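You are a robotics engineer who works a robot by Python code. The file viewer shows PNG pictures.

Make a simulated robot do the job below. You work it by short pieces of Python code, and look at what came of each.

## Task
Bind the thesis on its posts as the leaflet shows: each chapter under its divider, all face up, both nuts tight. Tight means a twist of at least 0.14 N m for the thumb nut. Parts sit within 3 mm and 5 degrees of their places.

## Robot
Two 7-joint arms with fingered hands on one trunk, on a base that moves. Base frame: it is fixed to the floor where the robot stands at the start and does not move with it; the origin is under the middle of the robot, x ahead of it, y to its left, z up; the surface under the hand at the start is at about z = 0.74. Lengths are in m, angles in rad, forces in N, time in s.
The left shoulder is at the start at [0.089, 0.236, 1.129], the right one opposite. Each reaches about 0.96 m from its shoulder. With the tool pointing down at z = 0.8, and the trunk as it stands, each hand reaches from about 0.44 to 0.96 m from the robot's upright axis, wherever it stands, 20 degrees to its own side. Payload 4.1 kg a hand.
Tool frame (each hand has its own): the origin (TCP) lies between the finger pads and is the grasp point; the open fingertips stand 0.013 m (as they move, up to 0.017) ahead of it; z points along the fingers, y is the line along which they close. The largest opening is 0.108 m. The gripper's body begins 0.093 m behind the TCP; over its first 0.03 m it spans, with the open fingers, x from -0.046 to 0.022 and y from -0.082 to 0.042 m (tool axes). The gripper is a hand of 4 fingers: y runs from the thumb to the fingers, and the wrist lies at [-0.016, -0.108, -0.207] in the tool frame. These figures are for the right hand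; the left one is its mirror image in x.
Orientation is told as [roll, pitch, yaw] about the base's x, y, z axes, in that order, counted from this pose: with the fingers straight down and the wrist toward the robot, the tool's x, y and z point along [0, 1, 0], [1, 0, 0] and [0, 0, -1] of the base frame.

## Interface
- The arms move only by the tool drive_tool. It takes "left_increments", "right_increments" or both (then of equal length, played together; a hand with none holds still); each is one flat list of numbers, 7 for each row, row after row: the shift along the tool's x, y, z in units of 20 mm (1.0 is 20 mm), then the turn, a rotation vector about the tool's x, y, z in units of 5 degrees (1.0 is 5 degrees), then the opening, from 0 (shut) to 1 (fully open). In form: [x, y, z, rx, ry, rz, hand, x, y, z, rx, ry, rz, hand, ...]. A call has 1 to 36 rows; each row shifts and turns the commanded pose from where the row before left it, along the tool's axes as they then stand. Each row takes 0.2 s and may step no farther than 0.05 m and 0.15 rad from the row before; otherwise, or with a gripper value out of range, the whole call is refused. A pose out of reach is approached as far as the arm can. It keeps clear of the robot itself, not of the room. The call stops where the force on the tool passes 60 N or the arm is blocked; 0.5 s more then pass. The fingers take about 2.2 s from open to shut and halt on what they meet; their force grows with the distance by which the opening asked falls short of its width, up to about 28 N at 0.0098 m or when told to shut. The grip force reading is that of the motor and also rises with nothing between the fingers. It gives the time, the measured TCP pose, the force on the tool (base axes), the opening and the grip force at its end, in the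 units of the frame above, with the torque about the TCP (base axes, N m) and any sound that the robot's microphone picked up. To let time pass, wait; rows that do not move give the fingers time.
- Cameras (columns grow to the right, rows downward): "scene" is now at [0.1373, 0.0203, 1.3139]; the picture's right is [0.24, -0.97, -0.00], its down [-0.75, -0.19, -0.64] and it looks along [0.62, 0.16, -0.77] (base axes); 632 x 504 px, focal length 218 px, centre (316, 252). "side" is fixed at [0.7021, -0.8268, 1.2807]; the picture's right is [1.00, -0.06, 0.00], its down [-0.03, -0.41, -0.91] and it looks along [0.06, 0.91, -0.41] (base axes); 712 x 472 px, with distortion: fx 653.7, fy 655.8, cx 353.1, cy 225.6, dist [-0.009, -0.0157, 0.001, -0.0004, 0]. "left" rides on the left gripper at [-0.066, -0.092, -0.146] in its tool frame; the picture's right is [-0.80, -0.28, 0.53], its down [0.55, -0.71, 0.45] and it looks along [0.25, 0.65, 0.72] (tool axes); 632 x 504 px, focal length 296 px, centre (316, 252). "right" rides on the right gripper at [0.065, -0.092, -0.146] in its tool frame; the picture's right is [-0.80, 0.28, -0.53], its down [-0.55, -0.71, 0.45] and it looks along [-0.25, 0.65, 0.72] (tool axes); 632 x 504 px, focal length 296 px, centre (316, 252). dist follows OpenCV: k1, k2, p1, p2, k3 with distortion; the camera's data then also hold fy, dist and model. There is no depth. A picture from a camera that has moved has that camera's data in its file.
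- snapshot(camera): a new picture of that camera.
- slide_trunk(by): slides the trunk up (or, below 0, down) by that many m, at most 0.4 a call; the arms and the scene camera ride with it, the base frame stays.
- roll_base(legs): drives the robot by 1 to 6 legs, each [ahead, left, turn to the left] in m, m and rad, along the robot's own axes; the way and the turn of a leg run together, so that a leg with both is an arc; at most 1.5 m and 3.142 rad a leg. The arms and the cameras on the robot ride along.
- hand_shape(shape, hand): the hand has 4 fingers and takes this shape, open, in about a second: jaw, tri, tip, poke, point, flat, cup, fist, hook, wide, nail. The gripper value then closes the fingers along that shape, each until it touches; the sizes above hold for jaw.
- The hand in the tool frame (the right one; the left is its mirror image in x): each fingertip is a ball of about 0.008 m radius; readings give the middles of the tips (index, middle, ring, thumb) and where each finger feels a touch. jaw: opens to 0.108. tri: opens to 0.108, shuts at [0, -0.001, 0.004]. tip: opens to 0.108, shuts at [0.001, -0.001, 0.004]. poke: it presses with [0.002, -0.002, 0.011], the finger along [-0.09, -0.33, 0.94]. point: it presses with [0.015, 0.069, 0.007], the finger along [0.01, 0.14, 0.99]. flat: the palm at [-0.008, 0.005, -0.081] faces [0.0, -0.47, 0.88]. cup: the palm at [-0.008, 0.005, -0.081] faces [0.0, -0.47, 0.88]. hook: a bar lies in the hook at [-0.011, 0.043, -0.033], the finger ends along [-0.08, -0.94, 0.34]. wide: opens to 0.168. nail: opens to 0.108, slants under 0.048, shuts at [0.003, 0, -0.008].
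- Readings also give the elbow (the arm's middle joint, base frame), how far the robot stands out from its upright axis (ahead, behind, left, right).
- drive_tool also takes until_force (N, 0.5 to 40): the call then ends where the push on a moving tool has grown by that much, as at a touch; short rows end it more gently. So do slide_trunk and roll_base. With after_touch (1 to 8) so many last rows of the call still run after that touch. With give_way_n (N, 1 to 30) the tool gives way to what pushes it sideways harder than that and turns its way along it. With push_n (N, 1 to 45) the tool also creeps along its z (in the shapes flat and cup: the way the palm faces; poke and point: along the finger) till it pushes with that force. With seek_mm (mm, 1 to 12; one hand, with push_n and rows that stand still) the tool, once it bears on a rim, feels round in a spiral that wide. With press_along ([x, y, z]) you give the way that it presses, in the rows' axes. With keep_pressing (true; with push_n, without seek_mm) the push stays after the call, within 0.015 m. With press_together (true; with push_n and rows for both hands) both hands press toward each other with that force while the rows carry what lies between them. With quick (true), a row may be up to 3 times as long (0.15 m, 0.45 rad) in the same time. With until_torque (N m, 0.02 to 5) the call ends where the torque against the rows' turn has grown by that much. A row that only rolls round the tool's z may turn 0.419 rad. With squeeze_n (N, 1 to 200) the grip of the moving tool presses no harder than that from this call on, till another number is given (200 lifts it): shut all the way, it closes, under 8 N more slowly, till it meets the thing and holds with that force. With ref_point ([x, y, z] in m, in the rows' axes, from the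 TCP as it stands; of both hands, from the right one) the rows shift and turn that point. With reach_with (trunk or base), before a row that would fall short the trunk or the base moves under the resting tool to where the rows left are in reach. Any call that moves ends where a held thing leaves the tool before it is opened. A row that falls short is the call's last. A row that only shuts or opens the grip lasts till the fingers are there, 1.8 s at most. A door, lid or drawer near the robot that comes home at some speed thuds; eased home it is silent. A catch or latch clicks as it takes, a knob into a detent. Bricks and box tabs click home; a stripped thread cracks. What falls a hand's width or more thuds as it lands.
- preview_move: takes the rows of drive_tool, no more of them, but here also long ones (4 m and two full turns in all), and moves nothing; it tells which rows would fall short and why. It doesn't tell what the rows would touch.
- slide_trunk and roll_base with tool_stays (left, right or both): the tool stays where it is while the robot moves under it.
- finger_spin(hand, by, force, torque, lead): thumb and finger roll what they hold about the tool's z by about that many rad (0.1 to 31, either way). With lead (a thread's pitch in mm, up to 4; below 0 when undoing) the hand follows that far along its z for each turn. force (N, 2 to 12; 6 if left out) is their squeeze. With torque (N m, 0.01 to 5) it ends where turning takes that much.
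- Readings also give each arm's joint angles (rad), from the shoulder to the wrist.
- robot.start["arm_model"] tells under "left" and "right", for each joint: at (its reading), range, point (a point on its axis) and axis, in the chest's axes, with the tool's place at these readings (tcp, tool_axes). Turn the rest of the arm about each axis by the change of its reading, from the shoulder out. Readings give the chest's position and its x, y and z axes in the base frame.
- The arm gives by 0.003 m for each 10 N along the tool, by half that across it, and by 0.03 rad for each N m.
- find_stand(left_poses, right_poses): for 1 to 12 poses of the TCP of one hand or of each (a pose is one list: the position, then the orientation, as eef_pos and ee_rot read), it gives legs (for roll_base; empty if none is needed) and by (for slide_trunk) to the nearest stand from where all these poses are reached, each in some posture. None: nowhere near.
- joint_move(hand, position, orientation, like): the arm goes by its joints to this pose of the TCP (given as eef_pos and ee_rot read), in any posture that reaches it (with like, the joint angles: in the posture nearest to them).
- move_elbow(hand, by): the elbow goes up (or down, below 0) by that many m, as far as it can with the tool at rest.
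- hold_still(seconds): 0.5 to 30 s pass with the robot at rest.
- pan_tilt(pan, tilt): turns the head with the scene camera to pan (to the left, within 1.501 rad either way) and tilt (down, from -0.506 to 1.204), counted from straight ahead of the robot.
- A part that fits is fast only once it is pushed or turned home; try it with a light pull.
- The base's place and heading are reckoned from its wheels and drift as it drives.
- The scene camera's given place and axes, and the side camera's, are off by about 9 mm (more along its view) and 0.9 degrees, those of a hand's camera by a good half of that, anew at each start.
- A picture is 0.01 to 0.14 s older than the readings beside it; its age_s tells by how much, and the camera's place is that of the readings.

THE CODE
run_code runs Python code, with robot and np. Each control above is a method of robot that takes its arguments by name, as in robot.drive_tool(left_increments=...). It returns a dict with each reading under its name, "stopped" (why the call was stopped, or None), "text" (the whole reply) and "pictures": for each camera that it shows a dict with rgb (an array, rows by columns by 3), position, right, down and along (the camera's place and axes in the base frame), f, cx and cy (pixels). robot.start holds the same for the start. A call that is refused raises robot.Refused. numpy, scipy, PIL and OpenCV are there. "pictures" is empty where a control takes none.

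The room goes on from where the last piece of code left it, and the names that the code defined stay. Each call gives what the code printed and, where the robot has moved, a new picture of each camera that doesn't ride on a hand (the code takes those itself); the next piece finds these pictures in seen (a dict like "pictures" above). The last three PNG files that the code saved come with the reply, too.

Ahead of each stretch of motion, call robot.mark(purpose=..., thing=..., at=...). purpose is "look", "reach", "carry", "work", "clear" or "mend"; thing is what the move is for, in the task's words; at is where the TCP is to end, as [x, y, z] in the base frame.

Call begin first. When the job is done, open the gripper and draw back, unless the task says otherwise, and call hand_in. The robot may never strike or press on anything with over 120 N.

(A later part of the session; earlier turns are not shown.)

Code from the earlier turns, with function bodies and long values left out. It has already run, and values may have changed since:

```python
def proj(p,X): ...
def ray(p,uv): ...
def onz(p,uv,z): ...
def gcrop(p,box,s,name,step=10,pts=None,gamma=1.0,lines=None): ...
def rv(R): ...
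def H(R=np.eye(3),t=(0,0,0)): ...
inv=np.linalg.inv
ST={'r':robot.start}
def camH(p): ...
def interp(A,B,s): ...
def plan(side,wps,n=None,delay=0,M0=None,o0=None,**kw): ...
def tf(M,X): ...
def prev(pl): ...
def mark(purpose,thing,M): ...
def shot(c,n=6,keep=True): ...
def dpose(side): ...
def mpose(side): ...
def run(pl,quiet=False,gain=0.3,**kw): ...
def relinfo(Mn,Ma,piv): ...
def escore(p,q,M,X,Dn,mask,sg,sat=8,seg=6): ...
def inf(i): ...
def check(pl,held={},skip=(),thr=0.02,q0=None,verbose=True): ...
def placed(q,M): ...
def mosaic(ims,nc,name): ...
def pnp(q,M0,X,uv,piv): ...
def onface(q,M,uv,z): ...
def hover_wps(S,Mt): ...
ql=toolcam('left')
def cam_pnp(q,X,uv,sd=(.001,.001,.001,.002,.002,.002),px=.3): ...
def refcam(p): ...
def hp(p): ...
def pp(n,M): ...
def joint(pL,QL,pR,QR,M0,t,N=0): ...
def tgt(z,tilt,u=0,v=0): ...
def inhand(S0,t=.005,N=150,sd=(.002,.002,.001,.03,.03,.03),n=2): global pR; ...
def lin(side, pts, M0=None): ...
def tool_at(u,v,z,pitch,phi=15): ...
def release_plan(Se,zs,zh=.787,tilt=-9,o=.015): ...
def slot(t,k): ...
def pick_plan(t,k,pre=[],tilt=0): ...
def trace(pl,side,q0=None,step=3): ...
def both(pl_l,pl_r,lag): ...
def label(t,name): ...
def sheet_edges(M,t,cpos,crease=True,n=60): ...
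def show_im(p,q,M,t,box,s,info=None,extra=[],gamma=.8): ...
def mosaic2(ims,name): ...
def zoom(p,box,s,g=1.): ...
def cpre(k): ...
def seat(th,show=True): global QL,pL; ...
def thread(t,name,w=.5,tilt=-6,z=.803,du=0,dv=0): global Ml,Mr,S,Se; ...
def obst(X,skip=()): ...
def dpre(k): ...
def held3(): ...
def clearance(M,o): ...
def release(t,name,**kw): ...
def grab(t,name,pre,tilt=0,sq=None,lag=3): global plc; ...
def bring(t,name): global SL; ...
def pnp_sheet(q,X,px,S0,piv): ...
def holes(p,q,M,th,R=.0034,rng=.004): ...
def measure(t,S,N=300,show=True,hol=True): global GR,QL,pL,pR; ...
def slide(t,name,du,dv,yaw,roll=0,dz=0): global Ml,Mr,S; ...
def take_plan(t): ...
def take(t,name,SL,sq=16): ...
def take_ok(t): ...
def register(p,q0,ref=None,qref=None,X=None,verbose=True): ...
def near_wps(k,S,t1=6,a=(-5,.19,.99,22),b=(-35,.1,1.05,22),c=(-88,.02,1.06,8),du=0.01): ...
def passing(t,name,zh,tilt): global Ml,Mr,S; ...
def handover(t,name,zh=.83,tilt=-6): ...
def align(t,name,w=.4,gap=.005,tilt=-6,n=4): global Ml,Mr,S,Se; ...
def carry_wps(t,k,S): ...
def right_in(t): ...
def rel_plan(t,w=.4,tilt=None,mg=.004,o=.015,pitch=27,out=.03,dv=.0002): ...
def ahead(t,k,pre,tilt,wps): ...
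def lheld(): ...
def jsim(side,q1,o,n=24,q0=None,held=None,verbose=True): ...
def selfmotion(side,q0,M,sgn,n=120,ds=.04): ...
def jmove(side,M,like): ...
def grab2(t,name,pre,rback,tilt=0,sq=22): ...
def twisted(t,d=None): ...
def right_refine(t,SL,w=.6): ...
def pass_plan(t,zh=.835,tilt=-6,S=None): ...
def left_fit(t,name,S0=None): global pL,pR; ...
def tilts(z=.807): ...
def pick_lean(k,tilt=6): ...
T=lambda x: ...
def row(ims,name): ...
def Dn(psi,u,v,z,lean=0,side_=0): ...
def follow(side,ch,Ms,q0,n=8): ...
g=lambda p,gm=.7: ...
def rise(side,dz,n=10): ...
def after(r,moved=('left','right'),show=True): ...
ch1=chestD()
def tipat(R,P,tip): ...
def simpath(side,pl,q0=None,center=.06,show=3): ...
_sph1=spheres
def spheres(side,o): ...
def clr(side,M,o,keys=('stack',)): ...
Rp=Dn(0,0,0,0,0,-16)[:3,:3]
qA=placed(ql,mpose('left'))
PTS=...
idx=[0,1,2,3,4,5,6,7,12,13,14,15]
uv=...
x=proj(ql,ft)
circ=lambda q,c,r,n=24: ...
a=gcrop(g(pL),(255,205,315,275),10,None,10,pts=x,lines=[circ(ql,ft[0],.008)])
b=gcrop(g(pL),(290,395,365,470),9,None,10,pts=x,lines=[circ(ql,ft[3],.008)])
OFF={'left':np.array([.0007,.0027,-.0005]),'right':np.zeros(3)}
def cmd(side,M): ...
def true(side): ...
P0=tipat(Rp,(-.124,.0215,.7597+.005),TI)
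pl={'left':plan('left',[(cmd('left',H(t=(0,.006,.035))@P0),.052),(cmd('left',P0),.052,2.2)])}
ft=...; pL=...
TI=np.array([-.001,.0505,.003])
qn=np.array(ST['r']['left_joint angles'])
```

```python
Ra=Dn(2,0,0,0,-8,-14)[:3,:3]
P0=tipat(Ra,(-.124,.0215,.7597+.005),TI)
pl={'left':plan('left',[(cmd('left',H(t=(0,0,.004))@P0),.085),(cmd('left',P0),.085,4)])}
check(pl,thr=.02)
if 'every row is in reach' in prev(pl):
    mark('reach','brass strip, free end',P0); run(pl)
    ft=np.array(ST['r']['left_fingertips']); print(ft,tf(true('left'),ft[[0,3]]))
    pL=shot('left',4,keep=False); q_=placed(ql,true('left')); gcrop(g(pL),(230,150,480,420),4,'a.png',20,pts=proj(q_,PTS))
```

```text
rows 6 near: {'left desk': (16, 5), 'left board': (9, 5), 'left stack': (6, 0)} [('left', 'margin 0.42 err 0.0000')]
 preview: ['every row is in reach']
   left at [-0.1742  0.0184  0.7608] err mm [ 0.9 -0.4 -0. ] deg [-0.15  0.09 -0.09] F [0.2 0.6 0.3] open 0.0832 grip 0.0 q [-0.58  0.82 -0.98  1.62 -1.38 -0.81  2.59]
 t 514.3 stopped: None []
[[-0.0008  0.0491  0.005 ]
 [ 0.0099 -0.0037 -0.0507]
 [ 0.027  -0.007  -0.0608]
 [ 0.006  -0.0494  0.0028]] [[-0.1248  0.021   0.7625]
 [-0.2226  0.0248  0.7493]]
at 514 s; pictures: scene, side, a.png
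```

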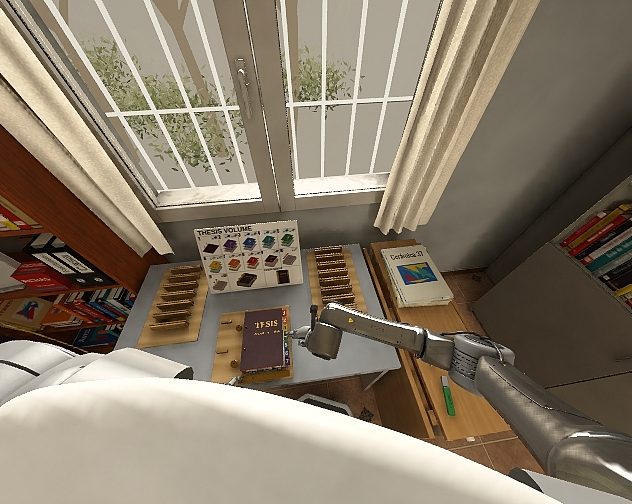

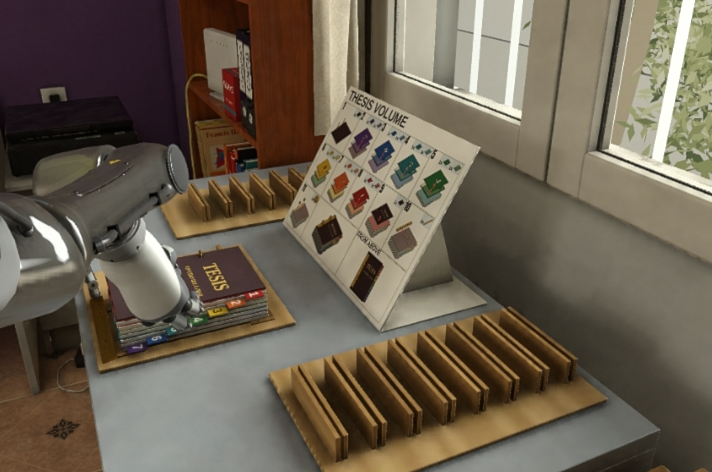

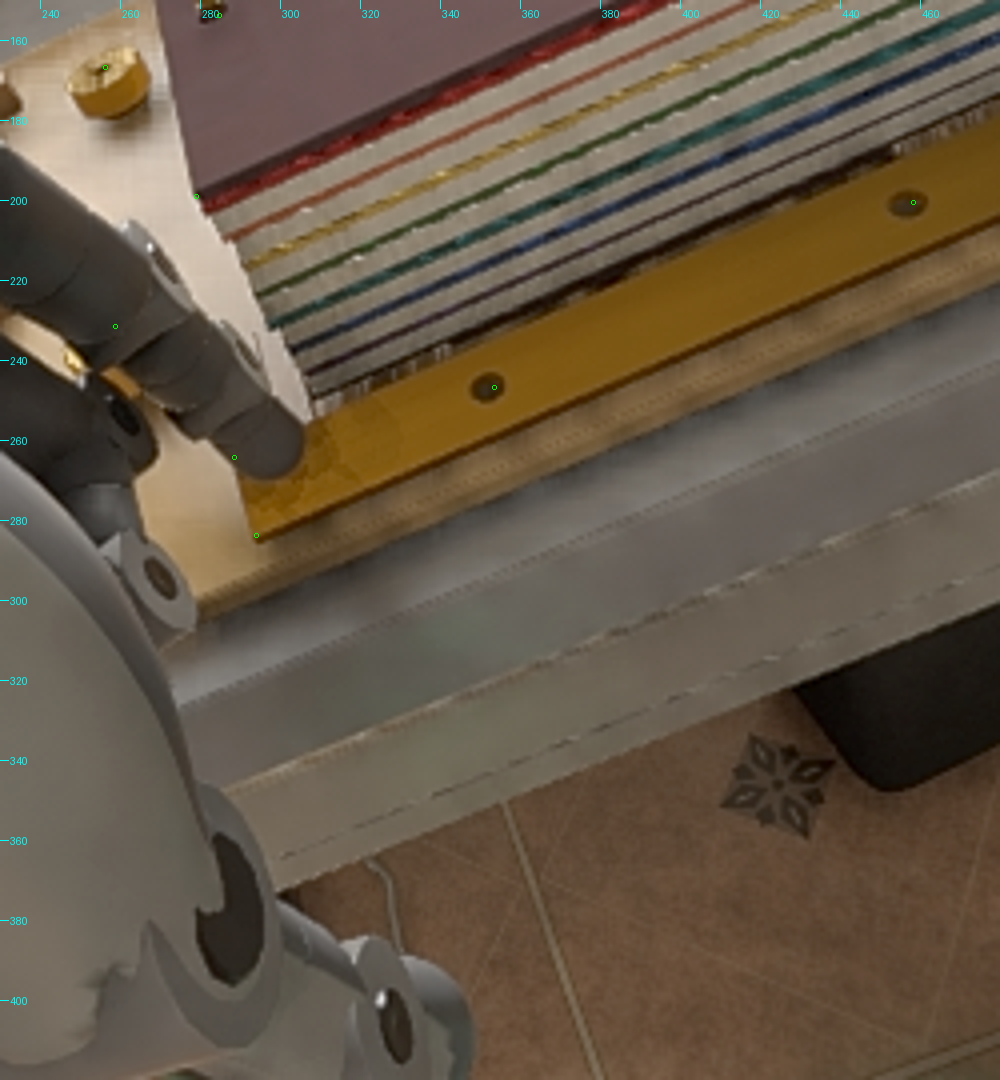

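```python
A=dpose('left'); TI=np.array([-.001,.049,.005]); t0=tf(A,[TI])[0]
A1=H(t=(.0008,0,-.0012))@A; t1=t0+[.0008,0,-.0012]
Rb=Dn(0,0,0,0,-8,-2)[:3,:3]
rows_=[(A1,.085)]*5
N_=12
for i in range(1,N_+1):
    f=i/N_; s=f*f*(3-2*f)*.6+.4*f
    rows_.append((tipat(interp(H(A[:3,:3]),H(Rb),s)[:3,:3],t1+[.002*s,.104*s,0],TI),.085))
pl={'left':rows_}; simpath('left',rows_,show=8)
pa=A[:3,:3].T@[0,0,-1.]
if 'every row is in reach' in prev(pl):
    mark('work','brass strip, slid clear of the stack',rows_[-1][0]); run(pl,push_n=3,press_along=[float(x) for x in pa])
    ft=np.array(ST['r']['left_fingertips']); print(ft,tf(true('left'),ft[[0,3]]))
    pL=shot('left',4,keep=False); q_=placed(ql,true('left')); gcrop(g(pL),(230,120,560,360),3.5,'a.png',20,pts=proj(q_,PTS))
```

```text
0 [-0.58  0.82 -0.98  1.62 -1.37 -0.81  2.58] dq 0.01 mg 0.42 err 0.000 [-0.35  0.3   1.19]
    8 [-0.59  0.86 -0.98  1.62 -1.35 -0.83  2.55] dq 0.01 mg 0.45 err 0.000 [-0.34  0.31  1.2 ]
    16 [-0.62  0.94 -0.96  1.61 -1.3  -0.87  2.51] dq 0.01 mg 0.49 err 0.000 [-0.34  0.33  1.22]
 preview: ['every row is in reach']
   left at [-0.1718  0.1252  0.7508] err mm [ 0.2  1.9 -9.1] deg [ 0.05 -0.08 -0.35] F [ 0.8 -0.6  1.8] open 0.0839 grip 0.1 q [-0.64  0.91 -0.92  1.57 -1.35 -0.83  2.53]
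 t 518.2 stopped: None ['left_touch: [[-0.0019, 0.0519, 0.0108], -, -, -]']
[[-0.0001  0.05    0.0038]
 [ 0.0099 -0.0037 -0.0507]
 [ 0.027  -0.007  -0.0608]
 [ 0.0059 -0.0495  0.0028]] [[-0.1211  0.1274  0.7536]
 [-0.2197  0.134   0.7404]]
at 518 s; pictures: scene, side, a.png
```

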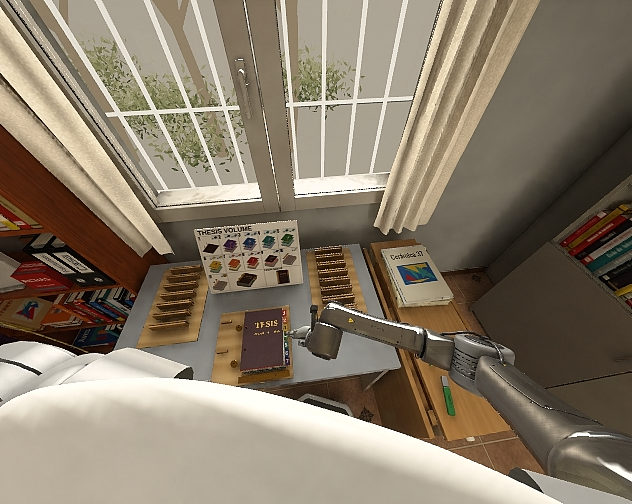

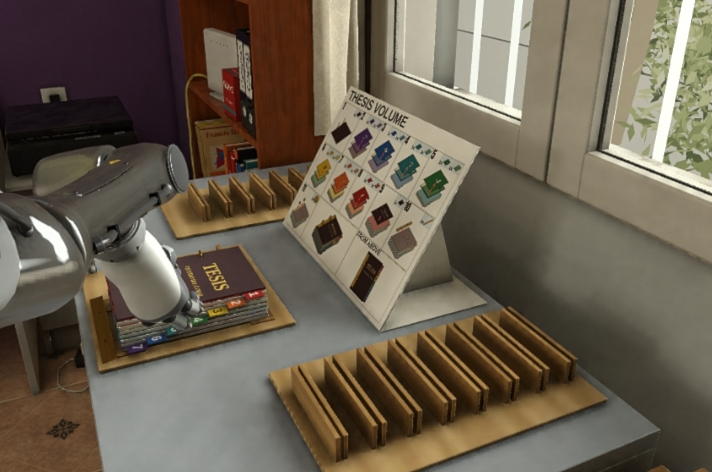

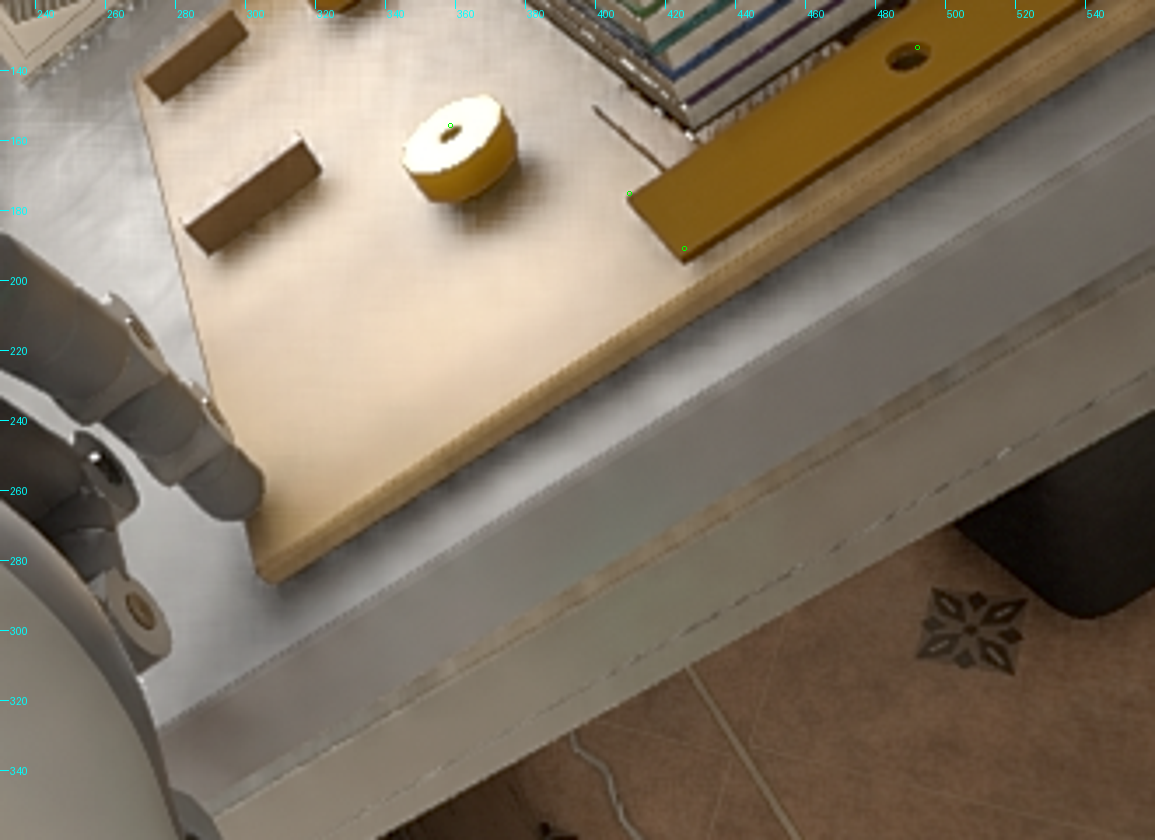

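```python
def onx(q,uv,x):
    d=ray(q,uv); return q['position']+d*(x-q['position'][0])/d[0]
for nm,uv in (('DIP .052',(288.3,245)),('PIP .052',(263.3,212.5)),('DIP .085',(290.5,236)),('PIP .085',(269,215.5))):
    print(nm,[onx(ql,uv,x).round(4) for x in (-.010,-.013,-.016)])
# registration in this pose
b=(230,120); s=3.5
uv=np.array([(684,258),(628,199),(908,56),(451,134),(270,572)])/s+b
X=np.r_[PTS[[0,1,4,7]],[(-.139,.1277,.7472)]]
qq=placed(ql,mpose('left')); q2,d,e=cam_pnp(qq,X,uv,sd=(.003,)*3+(.002,)*3); Mt=camH(q2)@inv(camH(ql)); print(e,(proj(q2,X)-uv).round(1).tolist(),((Mt[:3,3]-mpose('left')[:3,3])*1000).round(1))
a=gcrop(g(pL),(395,120,520,205),9,'a.png',10,pts=proj(q2,PTS))
```

```text
DIP .052 [array([-0.01  ,  0.0405, -0.0202]), array([-0.013 ,  0.0338, -0.0265]), array([-0.016 ,  0.0271, -0.0327])]
PIP .052 [array([-0.01  ,  0.0562, -0.04  ]), array([-0.013 ,  0.0488, -0.0453]), array([-0.016 ,  0.0413, -0.0505])]
DIP .085 [array([-0.01  ,  0.0545, -0.0126]), array([-0.013 ,  0.0471, -0.0193]), array([-0.016 ,  0.0397, -0.0259])]
PIP .085 [array([-0.01  ,  0.0584, -0.034 ]), array([-0.013 ,  0.0509, -0.0396]), array([-0.016 ,  0.0433, -0.0451])]
0.7318520672027858 [[-0.1, -0.1], [0.3, 0.7], [2.3, 0.4], [-0.1, -0.4], [-2.9, -0.1]] [1.3 1.8 0.7]
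at 518 s; pictures: a.png
```

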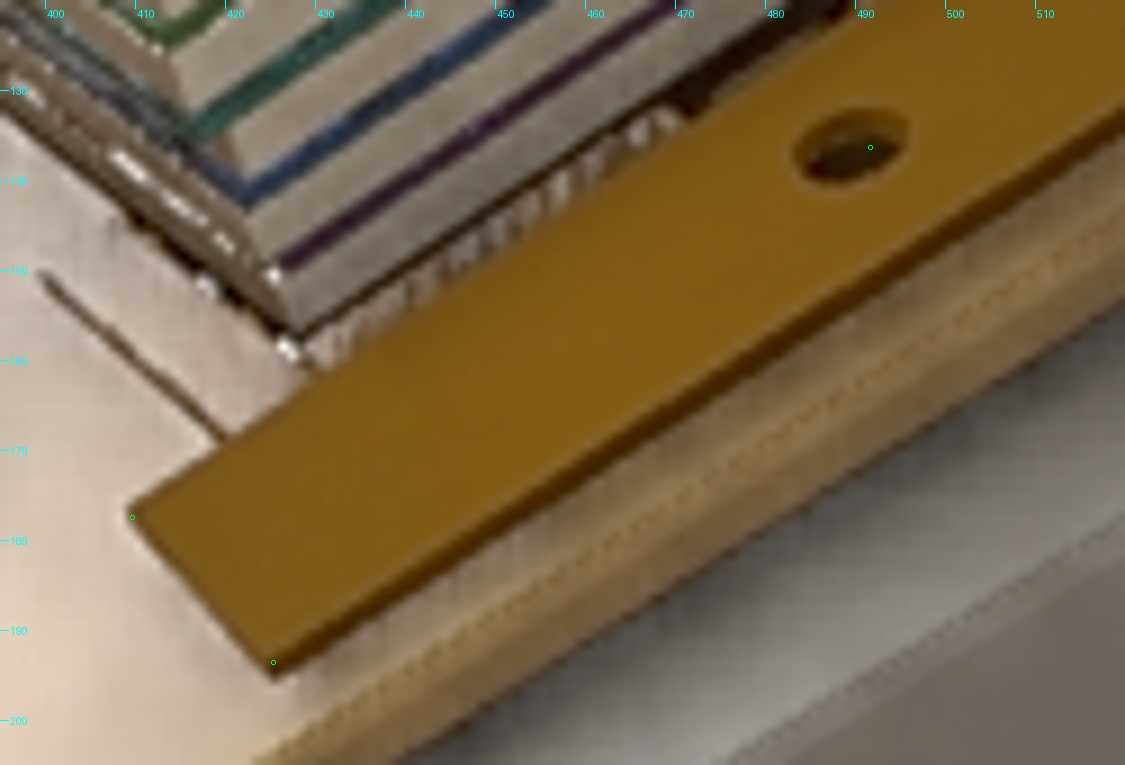

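```python
OFF['left']=np.array([.001,.002,.0005])
A=dpose('left'); TI=np.array([-.0005,.0495,.0045]); Rb=Dn(0,0,0,0,-8,-3)[:3,:3]
hp_=lambda u,v,z:cmd('left',tipat(Rb,(u,v,z),TI))
W=[(H(t=(-.001,-.003,.010))@A,.085,2),(hp_(-.131,.07,.772),.085),(hp_(-.131,0,.772),.085,1.2),(hp_(-.1248,-.0195,.766),.085,2.5)]
pl={'left':plan('left',W)}; check(pl,thr=.02); simpath('left',pl['left'],show=5)
if 'every row is in reach' in prev(pl):
    mark('mend','brass strip, fingertip to its near hole',W[-1][0]); run(pl)
    ft=np.array(ST['r']['left_fingertips']); print(ft,tf(true('left'),ft[[0,3]]))
    pL=shot('left',6,keep=True); q_=placed(ql,true('left')); gcrop(g(pL),(200,170,440,340),5,'a.png',10,pts=proj(q_,np.r_[PTS,tf(true('left'),ft[[0]])]))
```

```text
rows 8 near: {'left desk': (9, 0), 'left board': (2, 0), 'left stack': (12, 7)} [('left', 'margin 0.49 err 0.0000')]
    0 [-0.64  0.91 -0.92  1.58 -1.33 -0.83  2.51] dq 0.02 mg 0.49 err 0.000 [-0.35  0.33  1.22]
    5 [-0.59  0.69 -0.98  1.71 -1.19 -0.96  2.14] dq 0.05 mg 0.56 err 0.000 [-0.38  0.27  1.16]
    7 [-0.57  0.67 -0.99  1.7  -1.17 -0.97  2.12] dq 0.00 mg 0.58 err 0.000 [-0.37  0.26  1.15]
 preview: ['every row is in reach']
   left at [-0.1753 -0.0215  0.763 ] err mm [ 0.2 -0.8 -0. ] deg [0.19 0.21 0.35] F [-0.3  0.2  0.3] open 0.0835 grip 0.1 q [-0.6   0.65 -0.96  1.71 -1.18 -0.95  2.09]
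 t 520.1 stopped: None []
[[-0.0001  0.05    0.0038]
 [ 0.0099 -0.0037 -0.0507]
 [ 0.027  -0.007  -0.0608]
 [ 0.0059 -0.0495  0.0028]] [[-0.1243 -0.0192  0.7667]
 [-0.223  -0.0133  0.7536]]
at 520 s; pictures: scene, side, a.png
```

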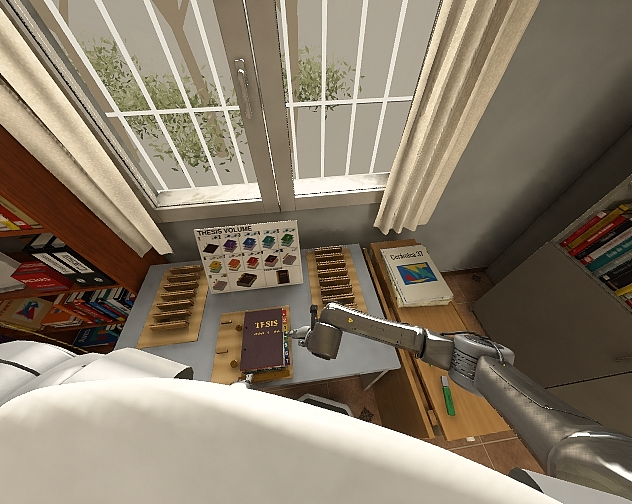

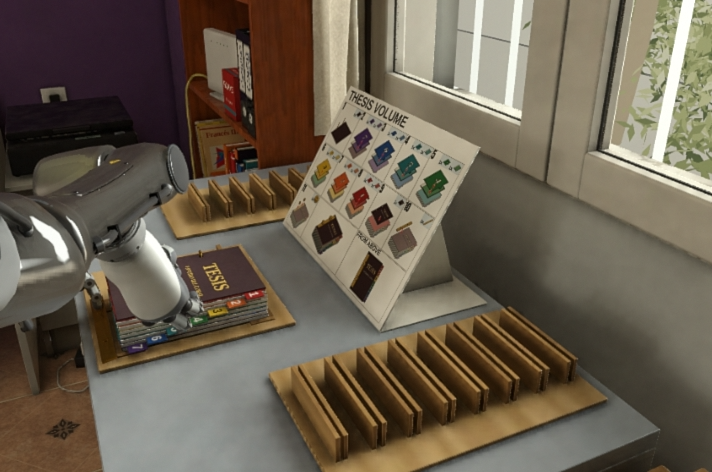

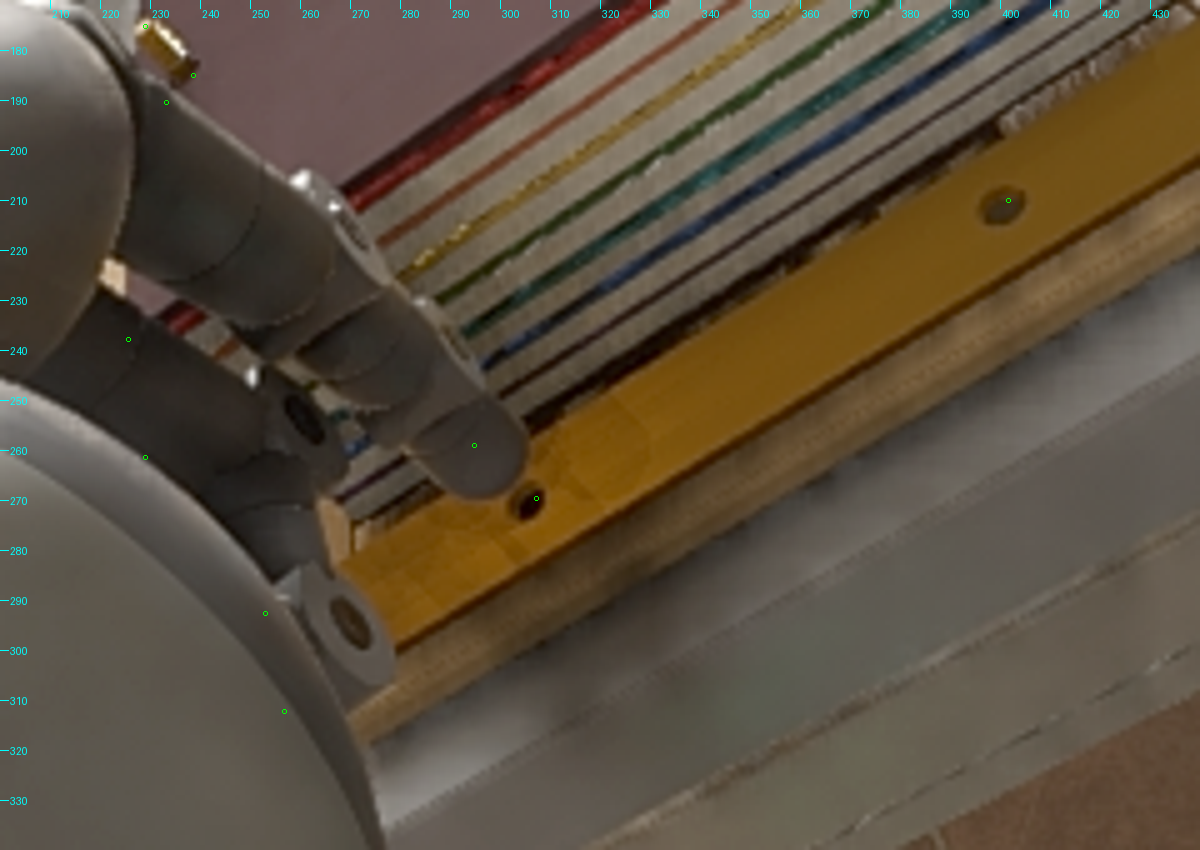

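```python
hq=onz(q_,np.array([305.5,270.1]),.7512); h2=onz(q_,np.array([400.3,211.0]),.7512); print(hq,h2)
tb=tf(true('left'),[(-.0005,.0498,.0042)])[0]; dlt=np.r_[hq[:2]-tb[:2],0]+[0,-.0004,0]; print(tb,dlt)
A=dpose('left'); B=H(t=dlt+[0,0,-.004])@A; C=H(t=dlt+[0,0,-.0075])@A
pl={'left':[(B,.085),(C,.085)]+[(C,.085)]*6}; pa=A[:3,:3].T@[0,0,-1.]
mark('work','brass strip, fingertip pressed in its hole',C); run(pl,push_n=5,press_along=[float(x) for x in pa])
ft=np.array(ST['r']['left_fingertips']); print(ft,tf(true('left'),ft[[0,3]]))
pL=shot('left',4,keep=False); q_=placed(ql,true('left')); gcrop(g(pL),(200,170,440,340),5,'a.png',10,pts=proj(q_,np.r_[[hq,h2],tf(true('left'),ft[[0]])]))
```

```text
[-0.1232 -0.0183  0.7512] [-0.1238 -0.099   0.7512]
[-0.1245 -0.0196  0.7663] [0.0013 0.0009 0.    ]
   left at [-0.1737 -0.0227  0.7566] err mm [ 0.4 -2.6  1.1] deg [ 0.08 -0.37  0.41] F [-1.6  1.6  6.7] open 0.0861 grip 0.0 q [-0.59  0.64 -0.96  1.67 -1.2  -0.94  2.13]
 t 522.2 stopped: None ['left_mean force: [-1.83, -0.7, 6.42]', 'left_touch: [[-0.0033, 0.0554, 0.012], -, -, -]', 'right_mean force: [-0.26, 0.06, 0.11]']
[[-0.0002  0.0495  0.0058]
 [ 0.0099 -0.0037 -0.0507]
 [ 0.027  -0.007  -0.0608]
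 [ 0.0059 -0.0495  0.0028]] [[-0.1229 -0.0207  0.7585]
 [-0.2213 -0.0153  0.7469]]
at 522 s; pictures: scene, side, a.png
```

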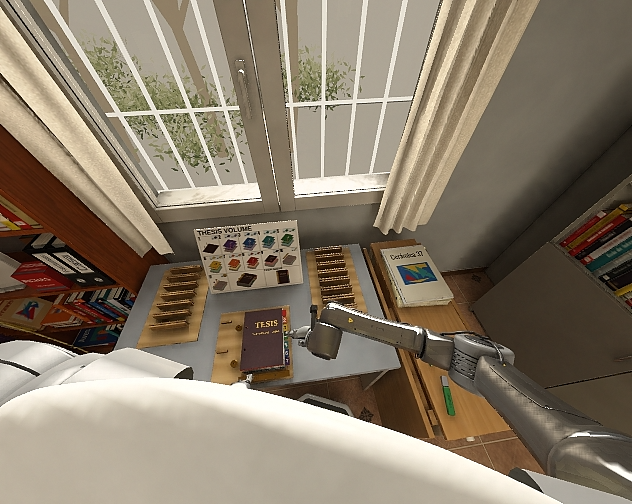

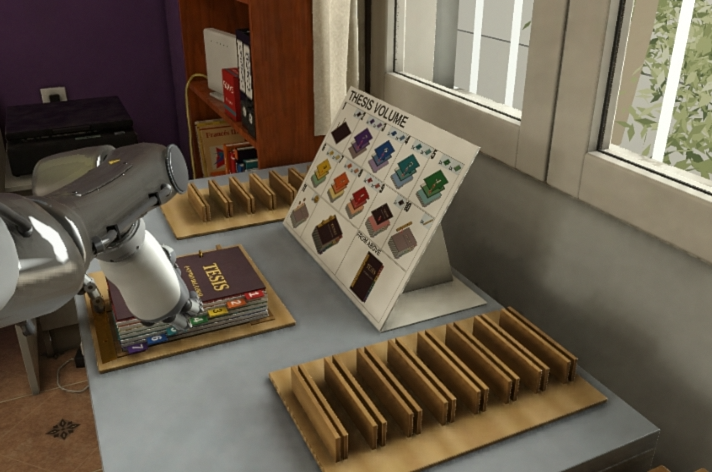

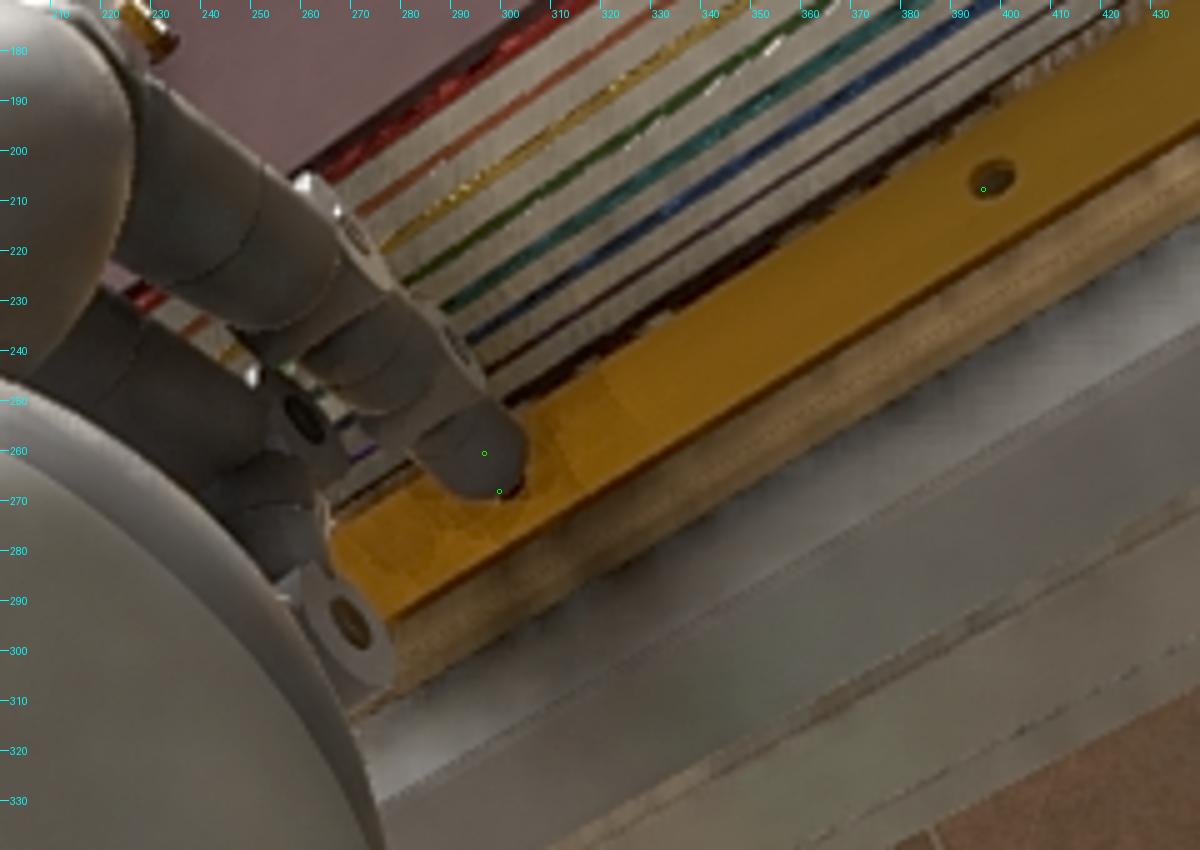

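```python
qn=np.array(ST['r']['left_joint angles']); TI=np.array([-.0003,.0497,.005]); t0=tf(dpose('left'),[TI])[0]
for psi,le,sd_ in [(0,-18,-3),(0,-24,-3),(0,-24,5),(0,-28,5),(10,-24,0)]:
    R_=Dn(psi,0,0,0,le,sd_)[:3,:3]; A=tipat(R_,t0,TI); B=tipat(R_,t0+[.002,.108,0],TI)
    o=follow('left',ch1,[A,B],qn); print(psi,le,sd_,clr('left',A,.085,('stack','desk')),[(float(a[1]),a[3].round(2),a[4][5].round(2)) for a in o])
    prev({'left':[(A,.085),(B,.085)]})
```

```text
0 -18 -3 {'stack': (np.float64(10.2), [-0.002, 0.05, 0.003]), 'desk': (np.float64(11.4), [-0.002, 0.05, 0.003])} [(0.63, array([-0.52,  0.63, -1.06,  1.53, -1.4 , -1.09,  2.35]), array([-0.34,  0.  ,  0.91])), (0.39, array([-0.53,  0.84, -1.09,  1.48, -1.43, -1.08,  2.61]), array([-0.34,  0.11,  0.91]))]
 preview: ['every row is in reach']
0 -24 -3 {'stack': (np.float64(10.4), [-0.002, 0.05, 0.003]), 'desk': (np.float64(11.4), [-0.002, 0.05, 0.003])} [(0.55, array([-0.51,  0.6 , -1.07,  1.42, -1.52, -1.16,  2.45]), array([-0.35,  0.  ,  0.89])), (0.31, array([-0.52,  0.79, -1.11,  1.37, -1.52, -1.17,  2.69]), array([-0.35,  0.11,  0.89]))]
 preview: ['every row is in reach']
0 -24 5 {'stack': (np.float64(10.3), [-0.002, 0.05, 0.003]), 'desk': (np.float64(11.2), [-0.002, 0.05, 0.003])} [(0.63, array([-0.52,  0.53, -1.04,  1.42, -1.46, -1.23,  2.27]), array([-0.35, -0.02,  0.89])), (0.51, array([-0.55,  0.73, -1.06,  1.4 , -1.45, -1.22,  2.49]), array([-0.35,  0.08,  0.89]))]
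 preview: ['every row is in reach']
0 -28 5 {'stack': (np.float64(10.5), [-0.002, 0.05, 0.003]), 'desk': (np.float64(11.2), [-0.002, 0.05, 0.003])} [(0.64, array([-0.51,  0.5 , -1.04,  1.34, -1.53, -1.27,  2.35]), array([-0.36, -0.02,  0.87])), (0.45, array([-0.54,  0.69, -1.05,  1.33, -1.52, -1.26,  2.55]), array([-0.36,  0.08,  0.87]))]
 preview: ['every row is in reach']
10 -24 0 {'stack': (np.float64(10.1), [-0.002, 0.05, 0.003]), 'desk': (np.float64(11.3), [-0.002, 0.05, 0.003])} [(0.61, array([-0.54,  0.46, -1.01,  1.41, -1.43, -1.26,  2.35]), array([-0.35, -0.05,  0.89])), (0.45, array([-0.57,  0.67, -1.  ,  1.41, -1.41, -1.23,  2.55]), array([-0.35,  0.06,  0.89]))]
 preview: ['every row is in reach']
at 522 s; pictures: scene, side
```

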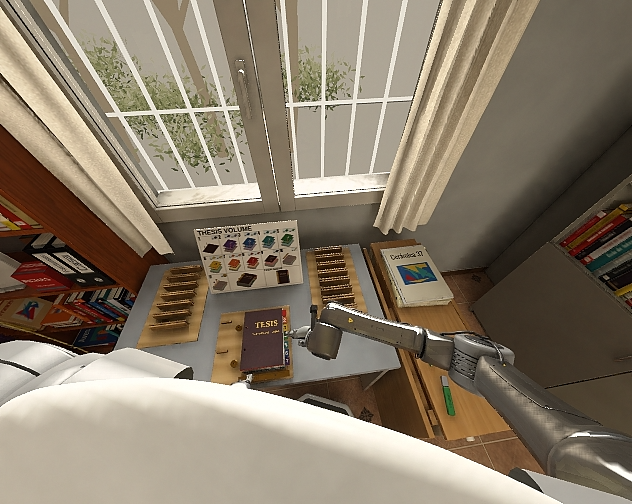

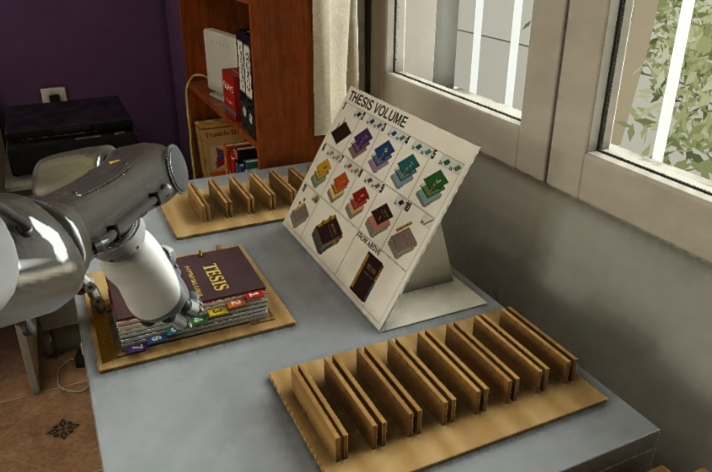

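```python
A=dpose('left'); R_=Dn(0,0,0,0,-24,-3)[:3,:3]
rows_=[(tipat(interp(H(A[:3,:3]),H(R_),f)[:3,:3],t0+np.array([-.0004,.0006,.0006])*min(1,2*f),TI),.085) for f in (.2,.5,.8,1,1,1,1)]
pa=R_.T@[0,0,-1.]
mark('work','brass strip, fingertip pressed in its hole',rows_[-1][0]); run({'left':rows_},push_n=4,press_along=[float(x) for x in pa])
ft=np.array(ST['r']['left_fingertips']); print(ft,tf(true('left'),ft[[0,3]]))
pL=shot('left',4,keep=False); q_=placed(ql,true('left')); gcrop(g(pL),(200,170,440,340),5,'a.png',10,pts=proj(q_,np.r_[[hq,h2],tf(true('left'),ft[[0]])]))
```

```text
left at [-0.1715 -0.0201  0.7404] err mm [ 0.1  1.5 -3.4] deg [ 0.07  0.57 -0.16] F [ 0.2 -0.6  1.3] open 0.0834 grip 0.0 q [-0.55  0.57 -0.99  1.41 -1.57 -1.09  2.46]
 t 524.1 stopped: None ['left_mean force: [-0.45, -0.21, 0.47]', 'left_touch: [[0.0009, 0.0494, 0.0102], -, -, -]', 'right_mean force: [0.13, 0.27, -0.07]']
[[-0.0013  0.0507  0.0042]
 [ 0.0099 -0.0037 -0.0507]
 [ 0.027  -0.007  -0.0608]
 [ 0.0059 -0.0495  0.0028]] [[-0.1223 -0.0198  0.7573]
 [-0.2147 -0.0122  0.7184]]
at 524 s; pictures: scene, side, a.png
```

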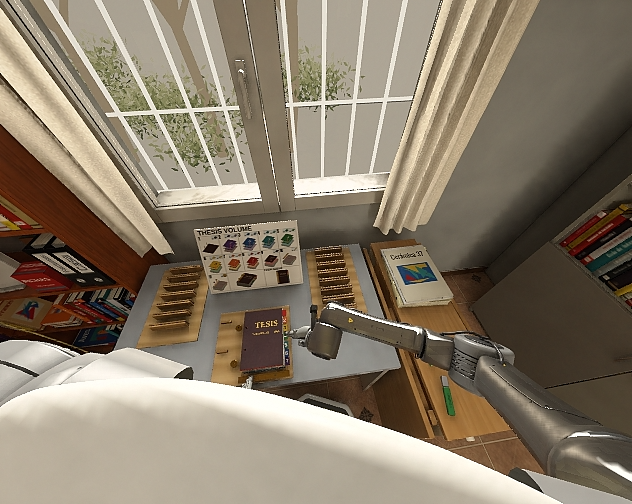

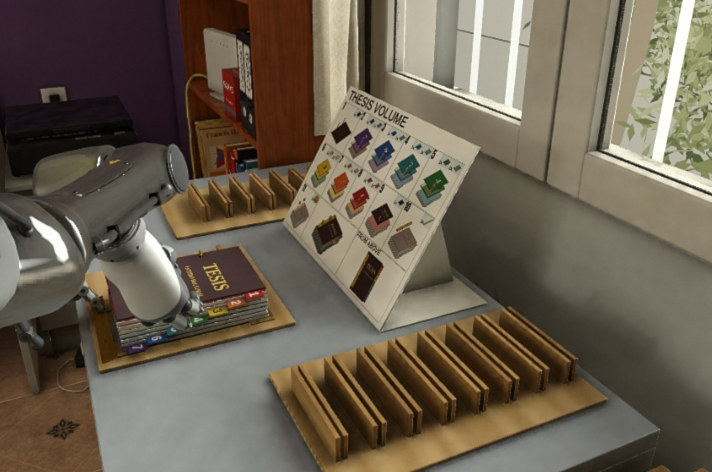

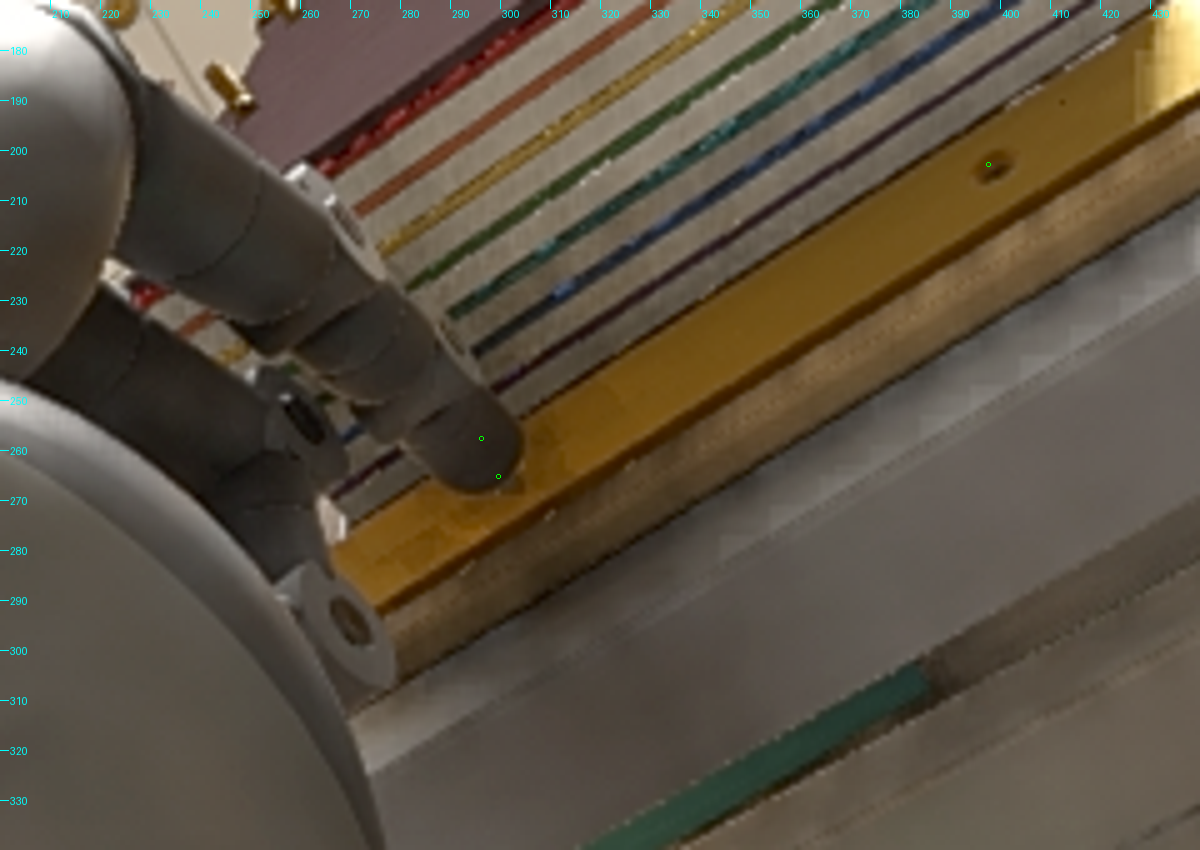

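```python
A=dpose('left'); A1=H(t=(-.0005,0,-.0012))@A
rows_=[(A1,.085)]*5+[(H(t=(0,v,0))@A1,.085) for v in (.002,.006,.012,.019,.026,.03)]
pa=A[:3,:3].T@[0,0,-1.]
mark('work','brass strip, slid clear of the stack',H(t=(0,.106,0))@A1); run({'left':rows_},push_n=5,press_along=[float(x) for x in pa])
ft=np.array(ST['r']['left_fingertips']); print(ft,tf(true('left'),ft[[0,3]]))
pL=shot('left',4,keep=False); q_=placed(ql,true('left')); gcrop(g(pL),(200,130,560,340),3.5,'a.png',10,pts=proj(q_,np.r_[[hq,h2],tf(true('left'),ft[[0]])]))
```

```text
left at [-0.1716  0.0085  0.7427] err mm [ 0.4 -1.4  3.5] deg [-0.11 -0.63 -0.28] F [-1.7 -1.5  6.3] open 0.084 grip 0.1 q [-0.56  0.62 -0.98  1.4  -1.6  -1.09  2.53]
 t 526.8 stopped: None ['left_touch: [[-0.0021, 0.0518, 0.0109], -, -, -]']
[[ 0.0006  0.05    0.005 ]
 [ 0.0099 -0.0037 -0.0507]
 [ 0.027  -0.007  -0.0608]
 [ 0.0059 -0.0495  0.0028]] [[-0.1229  0.0105  0.759 ]
 [-0.2145  0.0166  0.7202]]
at 527 s; pictures: scene, side, a.png
```

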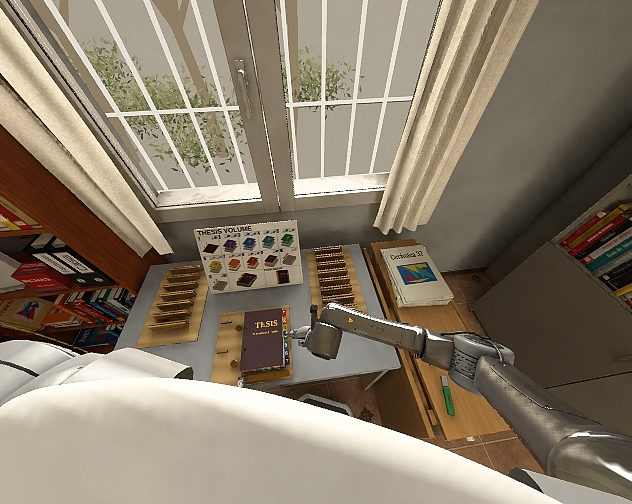

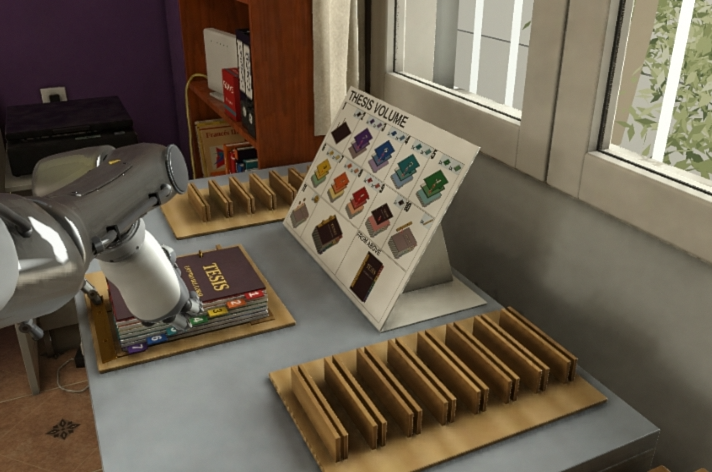

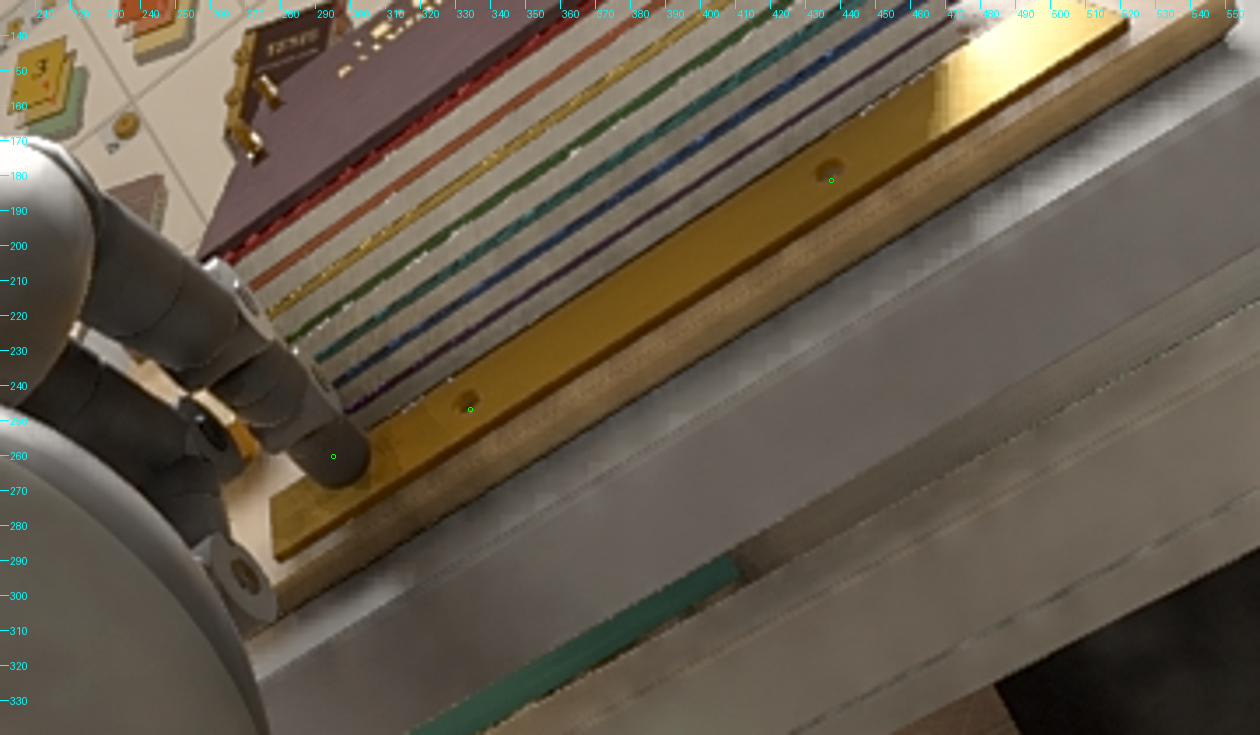

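```python
def spheres(side,o):
    if ST['r'][side+'_shape'] not in ('nail','tip'): return _sph1(side,o)
    k=o/.108; sl=float(np.clip((.08-o)/.03,0,1)) if ST['r'][side+'_shape']=='nail' else 0; y=o/2+.008-.005*sl; zt=.004-.011*sl
    ch_=lambda P:[tuple(np.array(a)*(1-f)+np.array(b)*f) for a,b in zip(P,P[1:]) for f in (0,.33,.66)]+[P[-1]]
    s=ch_([(.001,y,zt,.008),(.003,.018+.042*k,-.017-.006*sl,.0095),(.005,.033+.022*k+.004*sl,-.039-.006*sl,.011),(.011,.031+.01*k,-.066,.012),(.011,.028,-.088,.014)])
    s+=ch_([(-.01,-.0044,-.05,.009),(-.01,.014,-.038,.01),(-.01,.036,-.05,.0115),(-.01,.028,-.088,.014)])
    s+=ch_([(-.027,-.008,-.06,.009),(-.028,.01,-.045,.01),(-.029,.034,-.053,.0115),(-.03,.028,-.088,.014)])
    s+=ch_([(-.003,-y,zt,.009),(-.003,-.02-.04*k-.004*sl,-.02-.004*sl,.011),(-.005,-.035-.022*k,-.045,.014),(-.008,-.045-.008*k,-.075,.018)])
    s+=[(-.012,-.01,-.105,.036),(-.012,-.05,-.11,.032),(-.014,-.045,-.135,.04),(-.016,-.075,-.163,.045),(-.016,-.108,-.207,.055),(.068,-.097,-.152,.027)]
    s=np.array(s)
    if side=='left': s[:,0]*=-1
    return s
A=dpose('left'); PE=Dn(12,-.1228,.0235,.7472,0,-10)
print(clr('left',H(t=(0,0,.001))@PE,.028))
W=[(H(t=(-.002,.003,.008))@A,.085,2),(cmd('left',tipat(Dn(4,0,0,0,-12,-6)[:3,:3],(-.124,.034,.776),(0,.034,-.003))),.058),(cmd('left',H(t=(0,.006,.022))@PE),.029),(cmd('left',H(t=(0,0,.011))@PE),.029,3)]
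pl={'left':plan('left',W)}; check(pl,thr=.02); simpath('left',pl['left'],show=5)
if 'every row is in reach' in prev(pl):
    mark('mend','brass strip, pinch at its free end',W[-1][0]); run(pl)
    ft=np.array(ST['r']['left_fingertips']); print(ft,tf(true('left'),ft[[0,3]]))
    pL=shot('left',6,keep=True); q_=placed(ql,true('left')); gcrop(g(pL),(240,200,400,390),6,'a.png',10,pts=proj(q_,np.r_[PTS,tf(true('left'),ft[[0,3]])]))
```

```text
{'stack': (np.float64(7.3), [-0.001, 0.017, -0.007])}
 rows 9 near: {'left desk': (13, 0), 'left board': (7, 0), 'left stack': (5, 8)} [('left', 'margin 0.49 err 0.0000')]
    0 [-0.56  0.63 -0.98  1.42 -1.58 -1.09  2.51] dq 0.02 mg 0.49 err 0.000 [-0.38  0.25  1.14]
    5 [-0.59  0.77 -0.89  1.75 -1.01 -0.86  2.25] dq 0.15 mg 0.57 err 0.000 [-0.36  0.29  1.18]
    8 [-0.55  0.76 -0.89  1.75 -0.9  -0.85  2.21] dq 0.00 mg 0.60 err 0.000 [-0.35  0.29  1.17]
 preview: ['every row is in reach']
   left at [-0.1238  0.0251  0.7549] err mm [-0.   3.6 -2.8] deg [-0.17  0.67  0.19] F [ 0.6 -0.7 -0.2] open 0.0269 grip 0.1 q [-0.56  0.76 -0.87  1.74 -0.9  -0.82  2.21]
 t 529.1 stopped: None []
[[-0.0015  0.0189 -0.0087]
 [ 0.0097 -0.0041 -0.0516]
 [ 0.0276 -0.009  -0.0613]
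 [ 0.0002 -0.0224 -0.0102]] [[-0.1043  0.0286  0.7661]
 [-0.1451  0.0218  0.7675]]
at 529 s; pictures: scene, side, a.png
```

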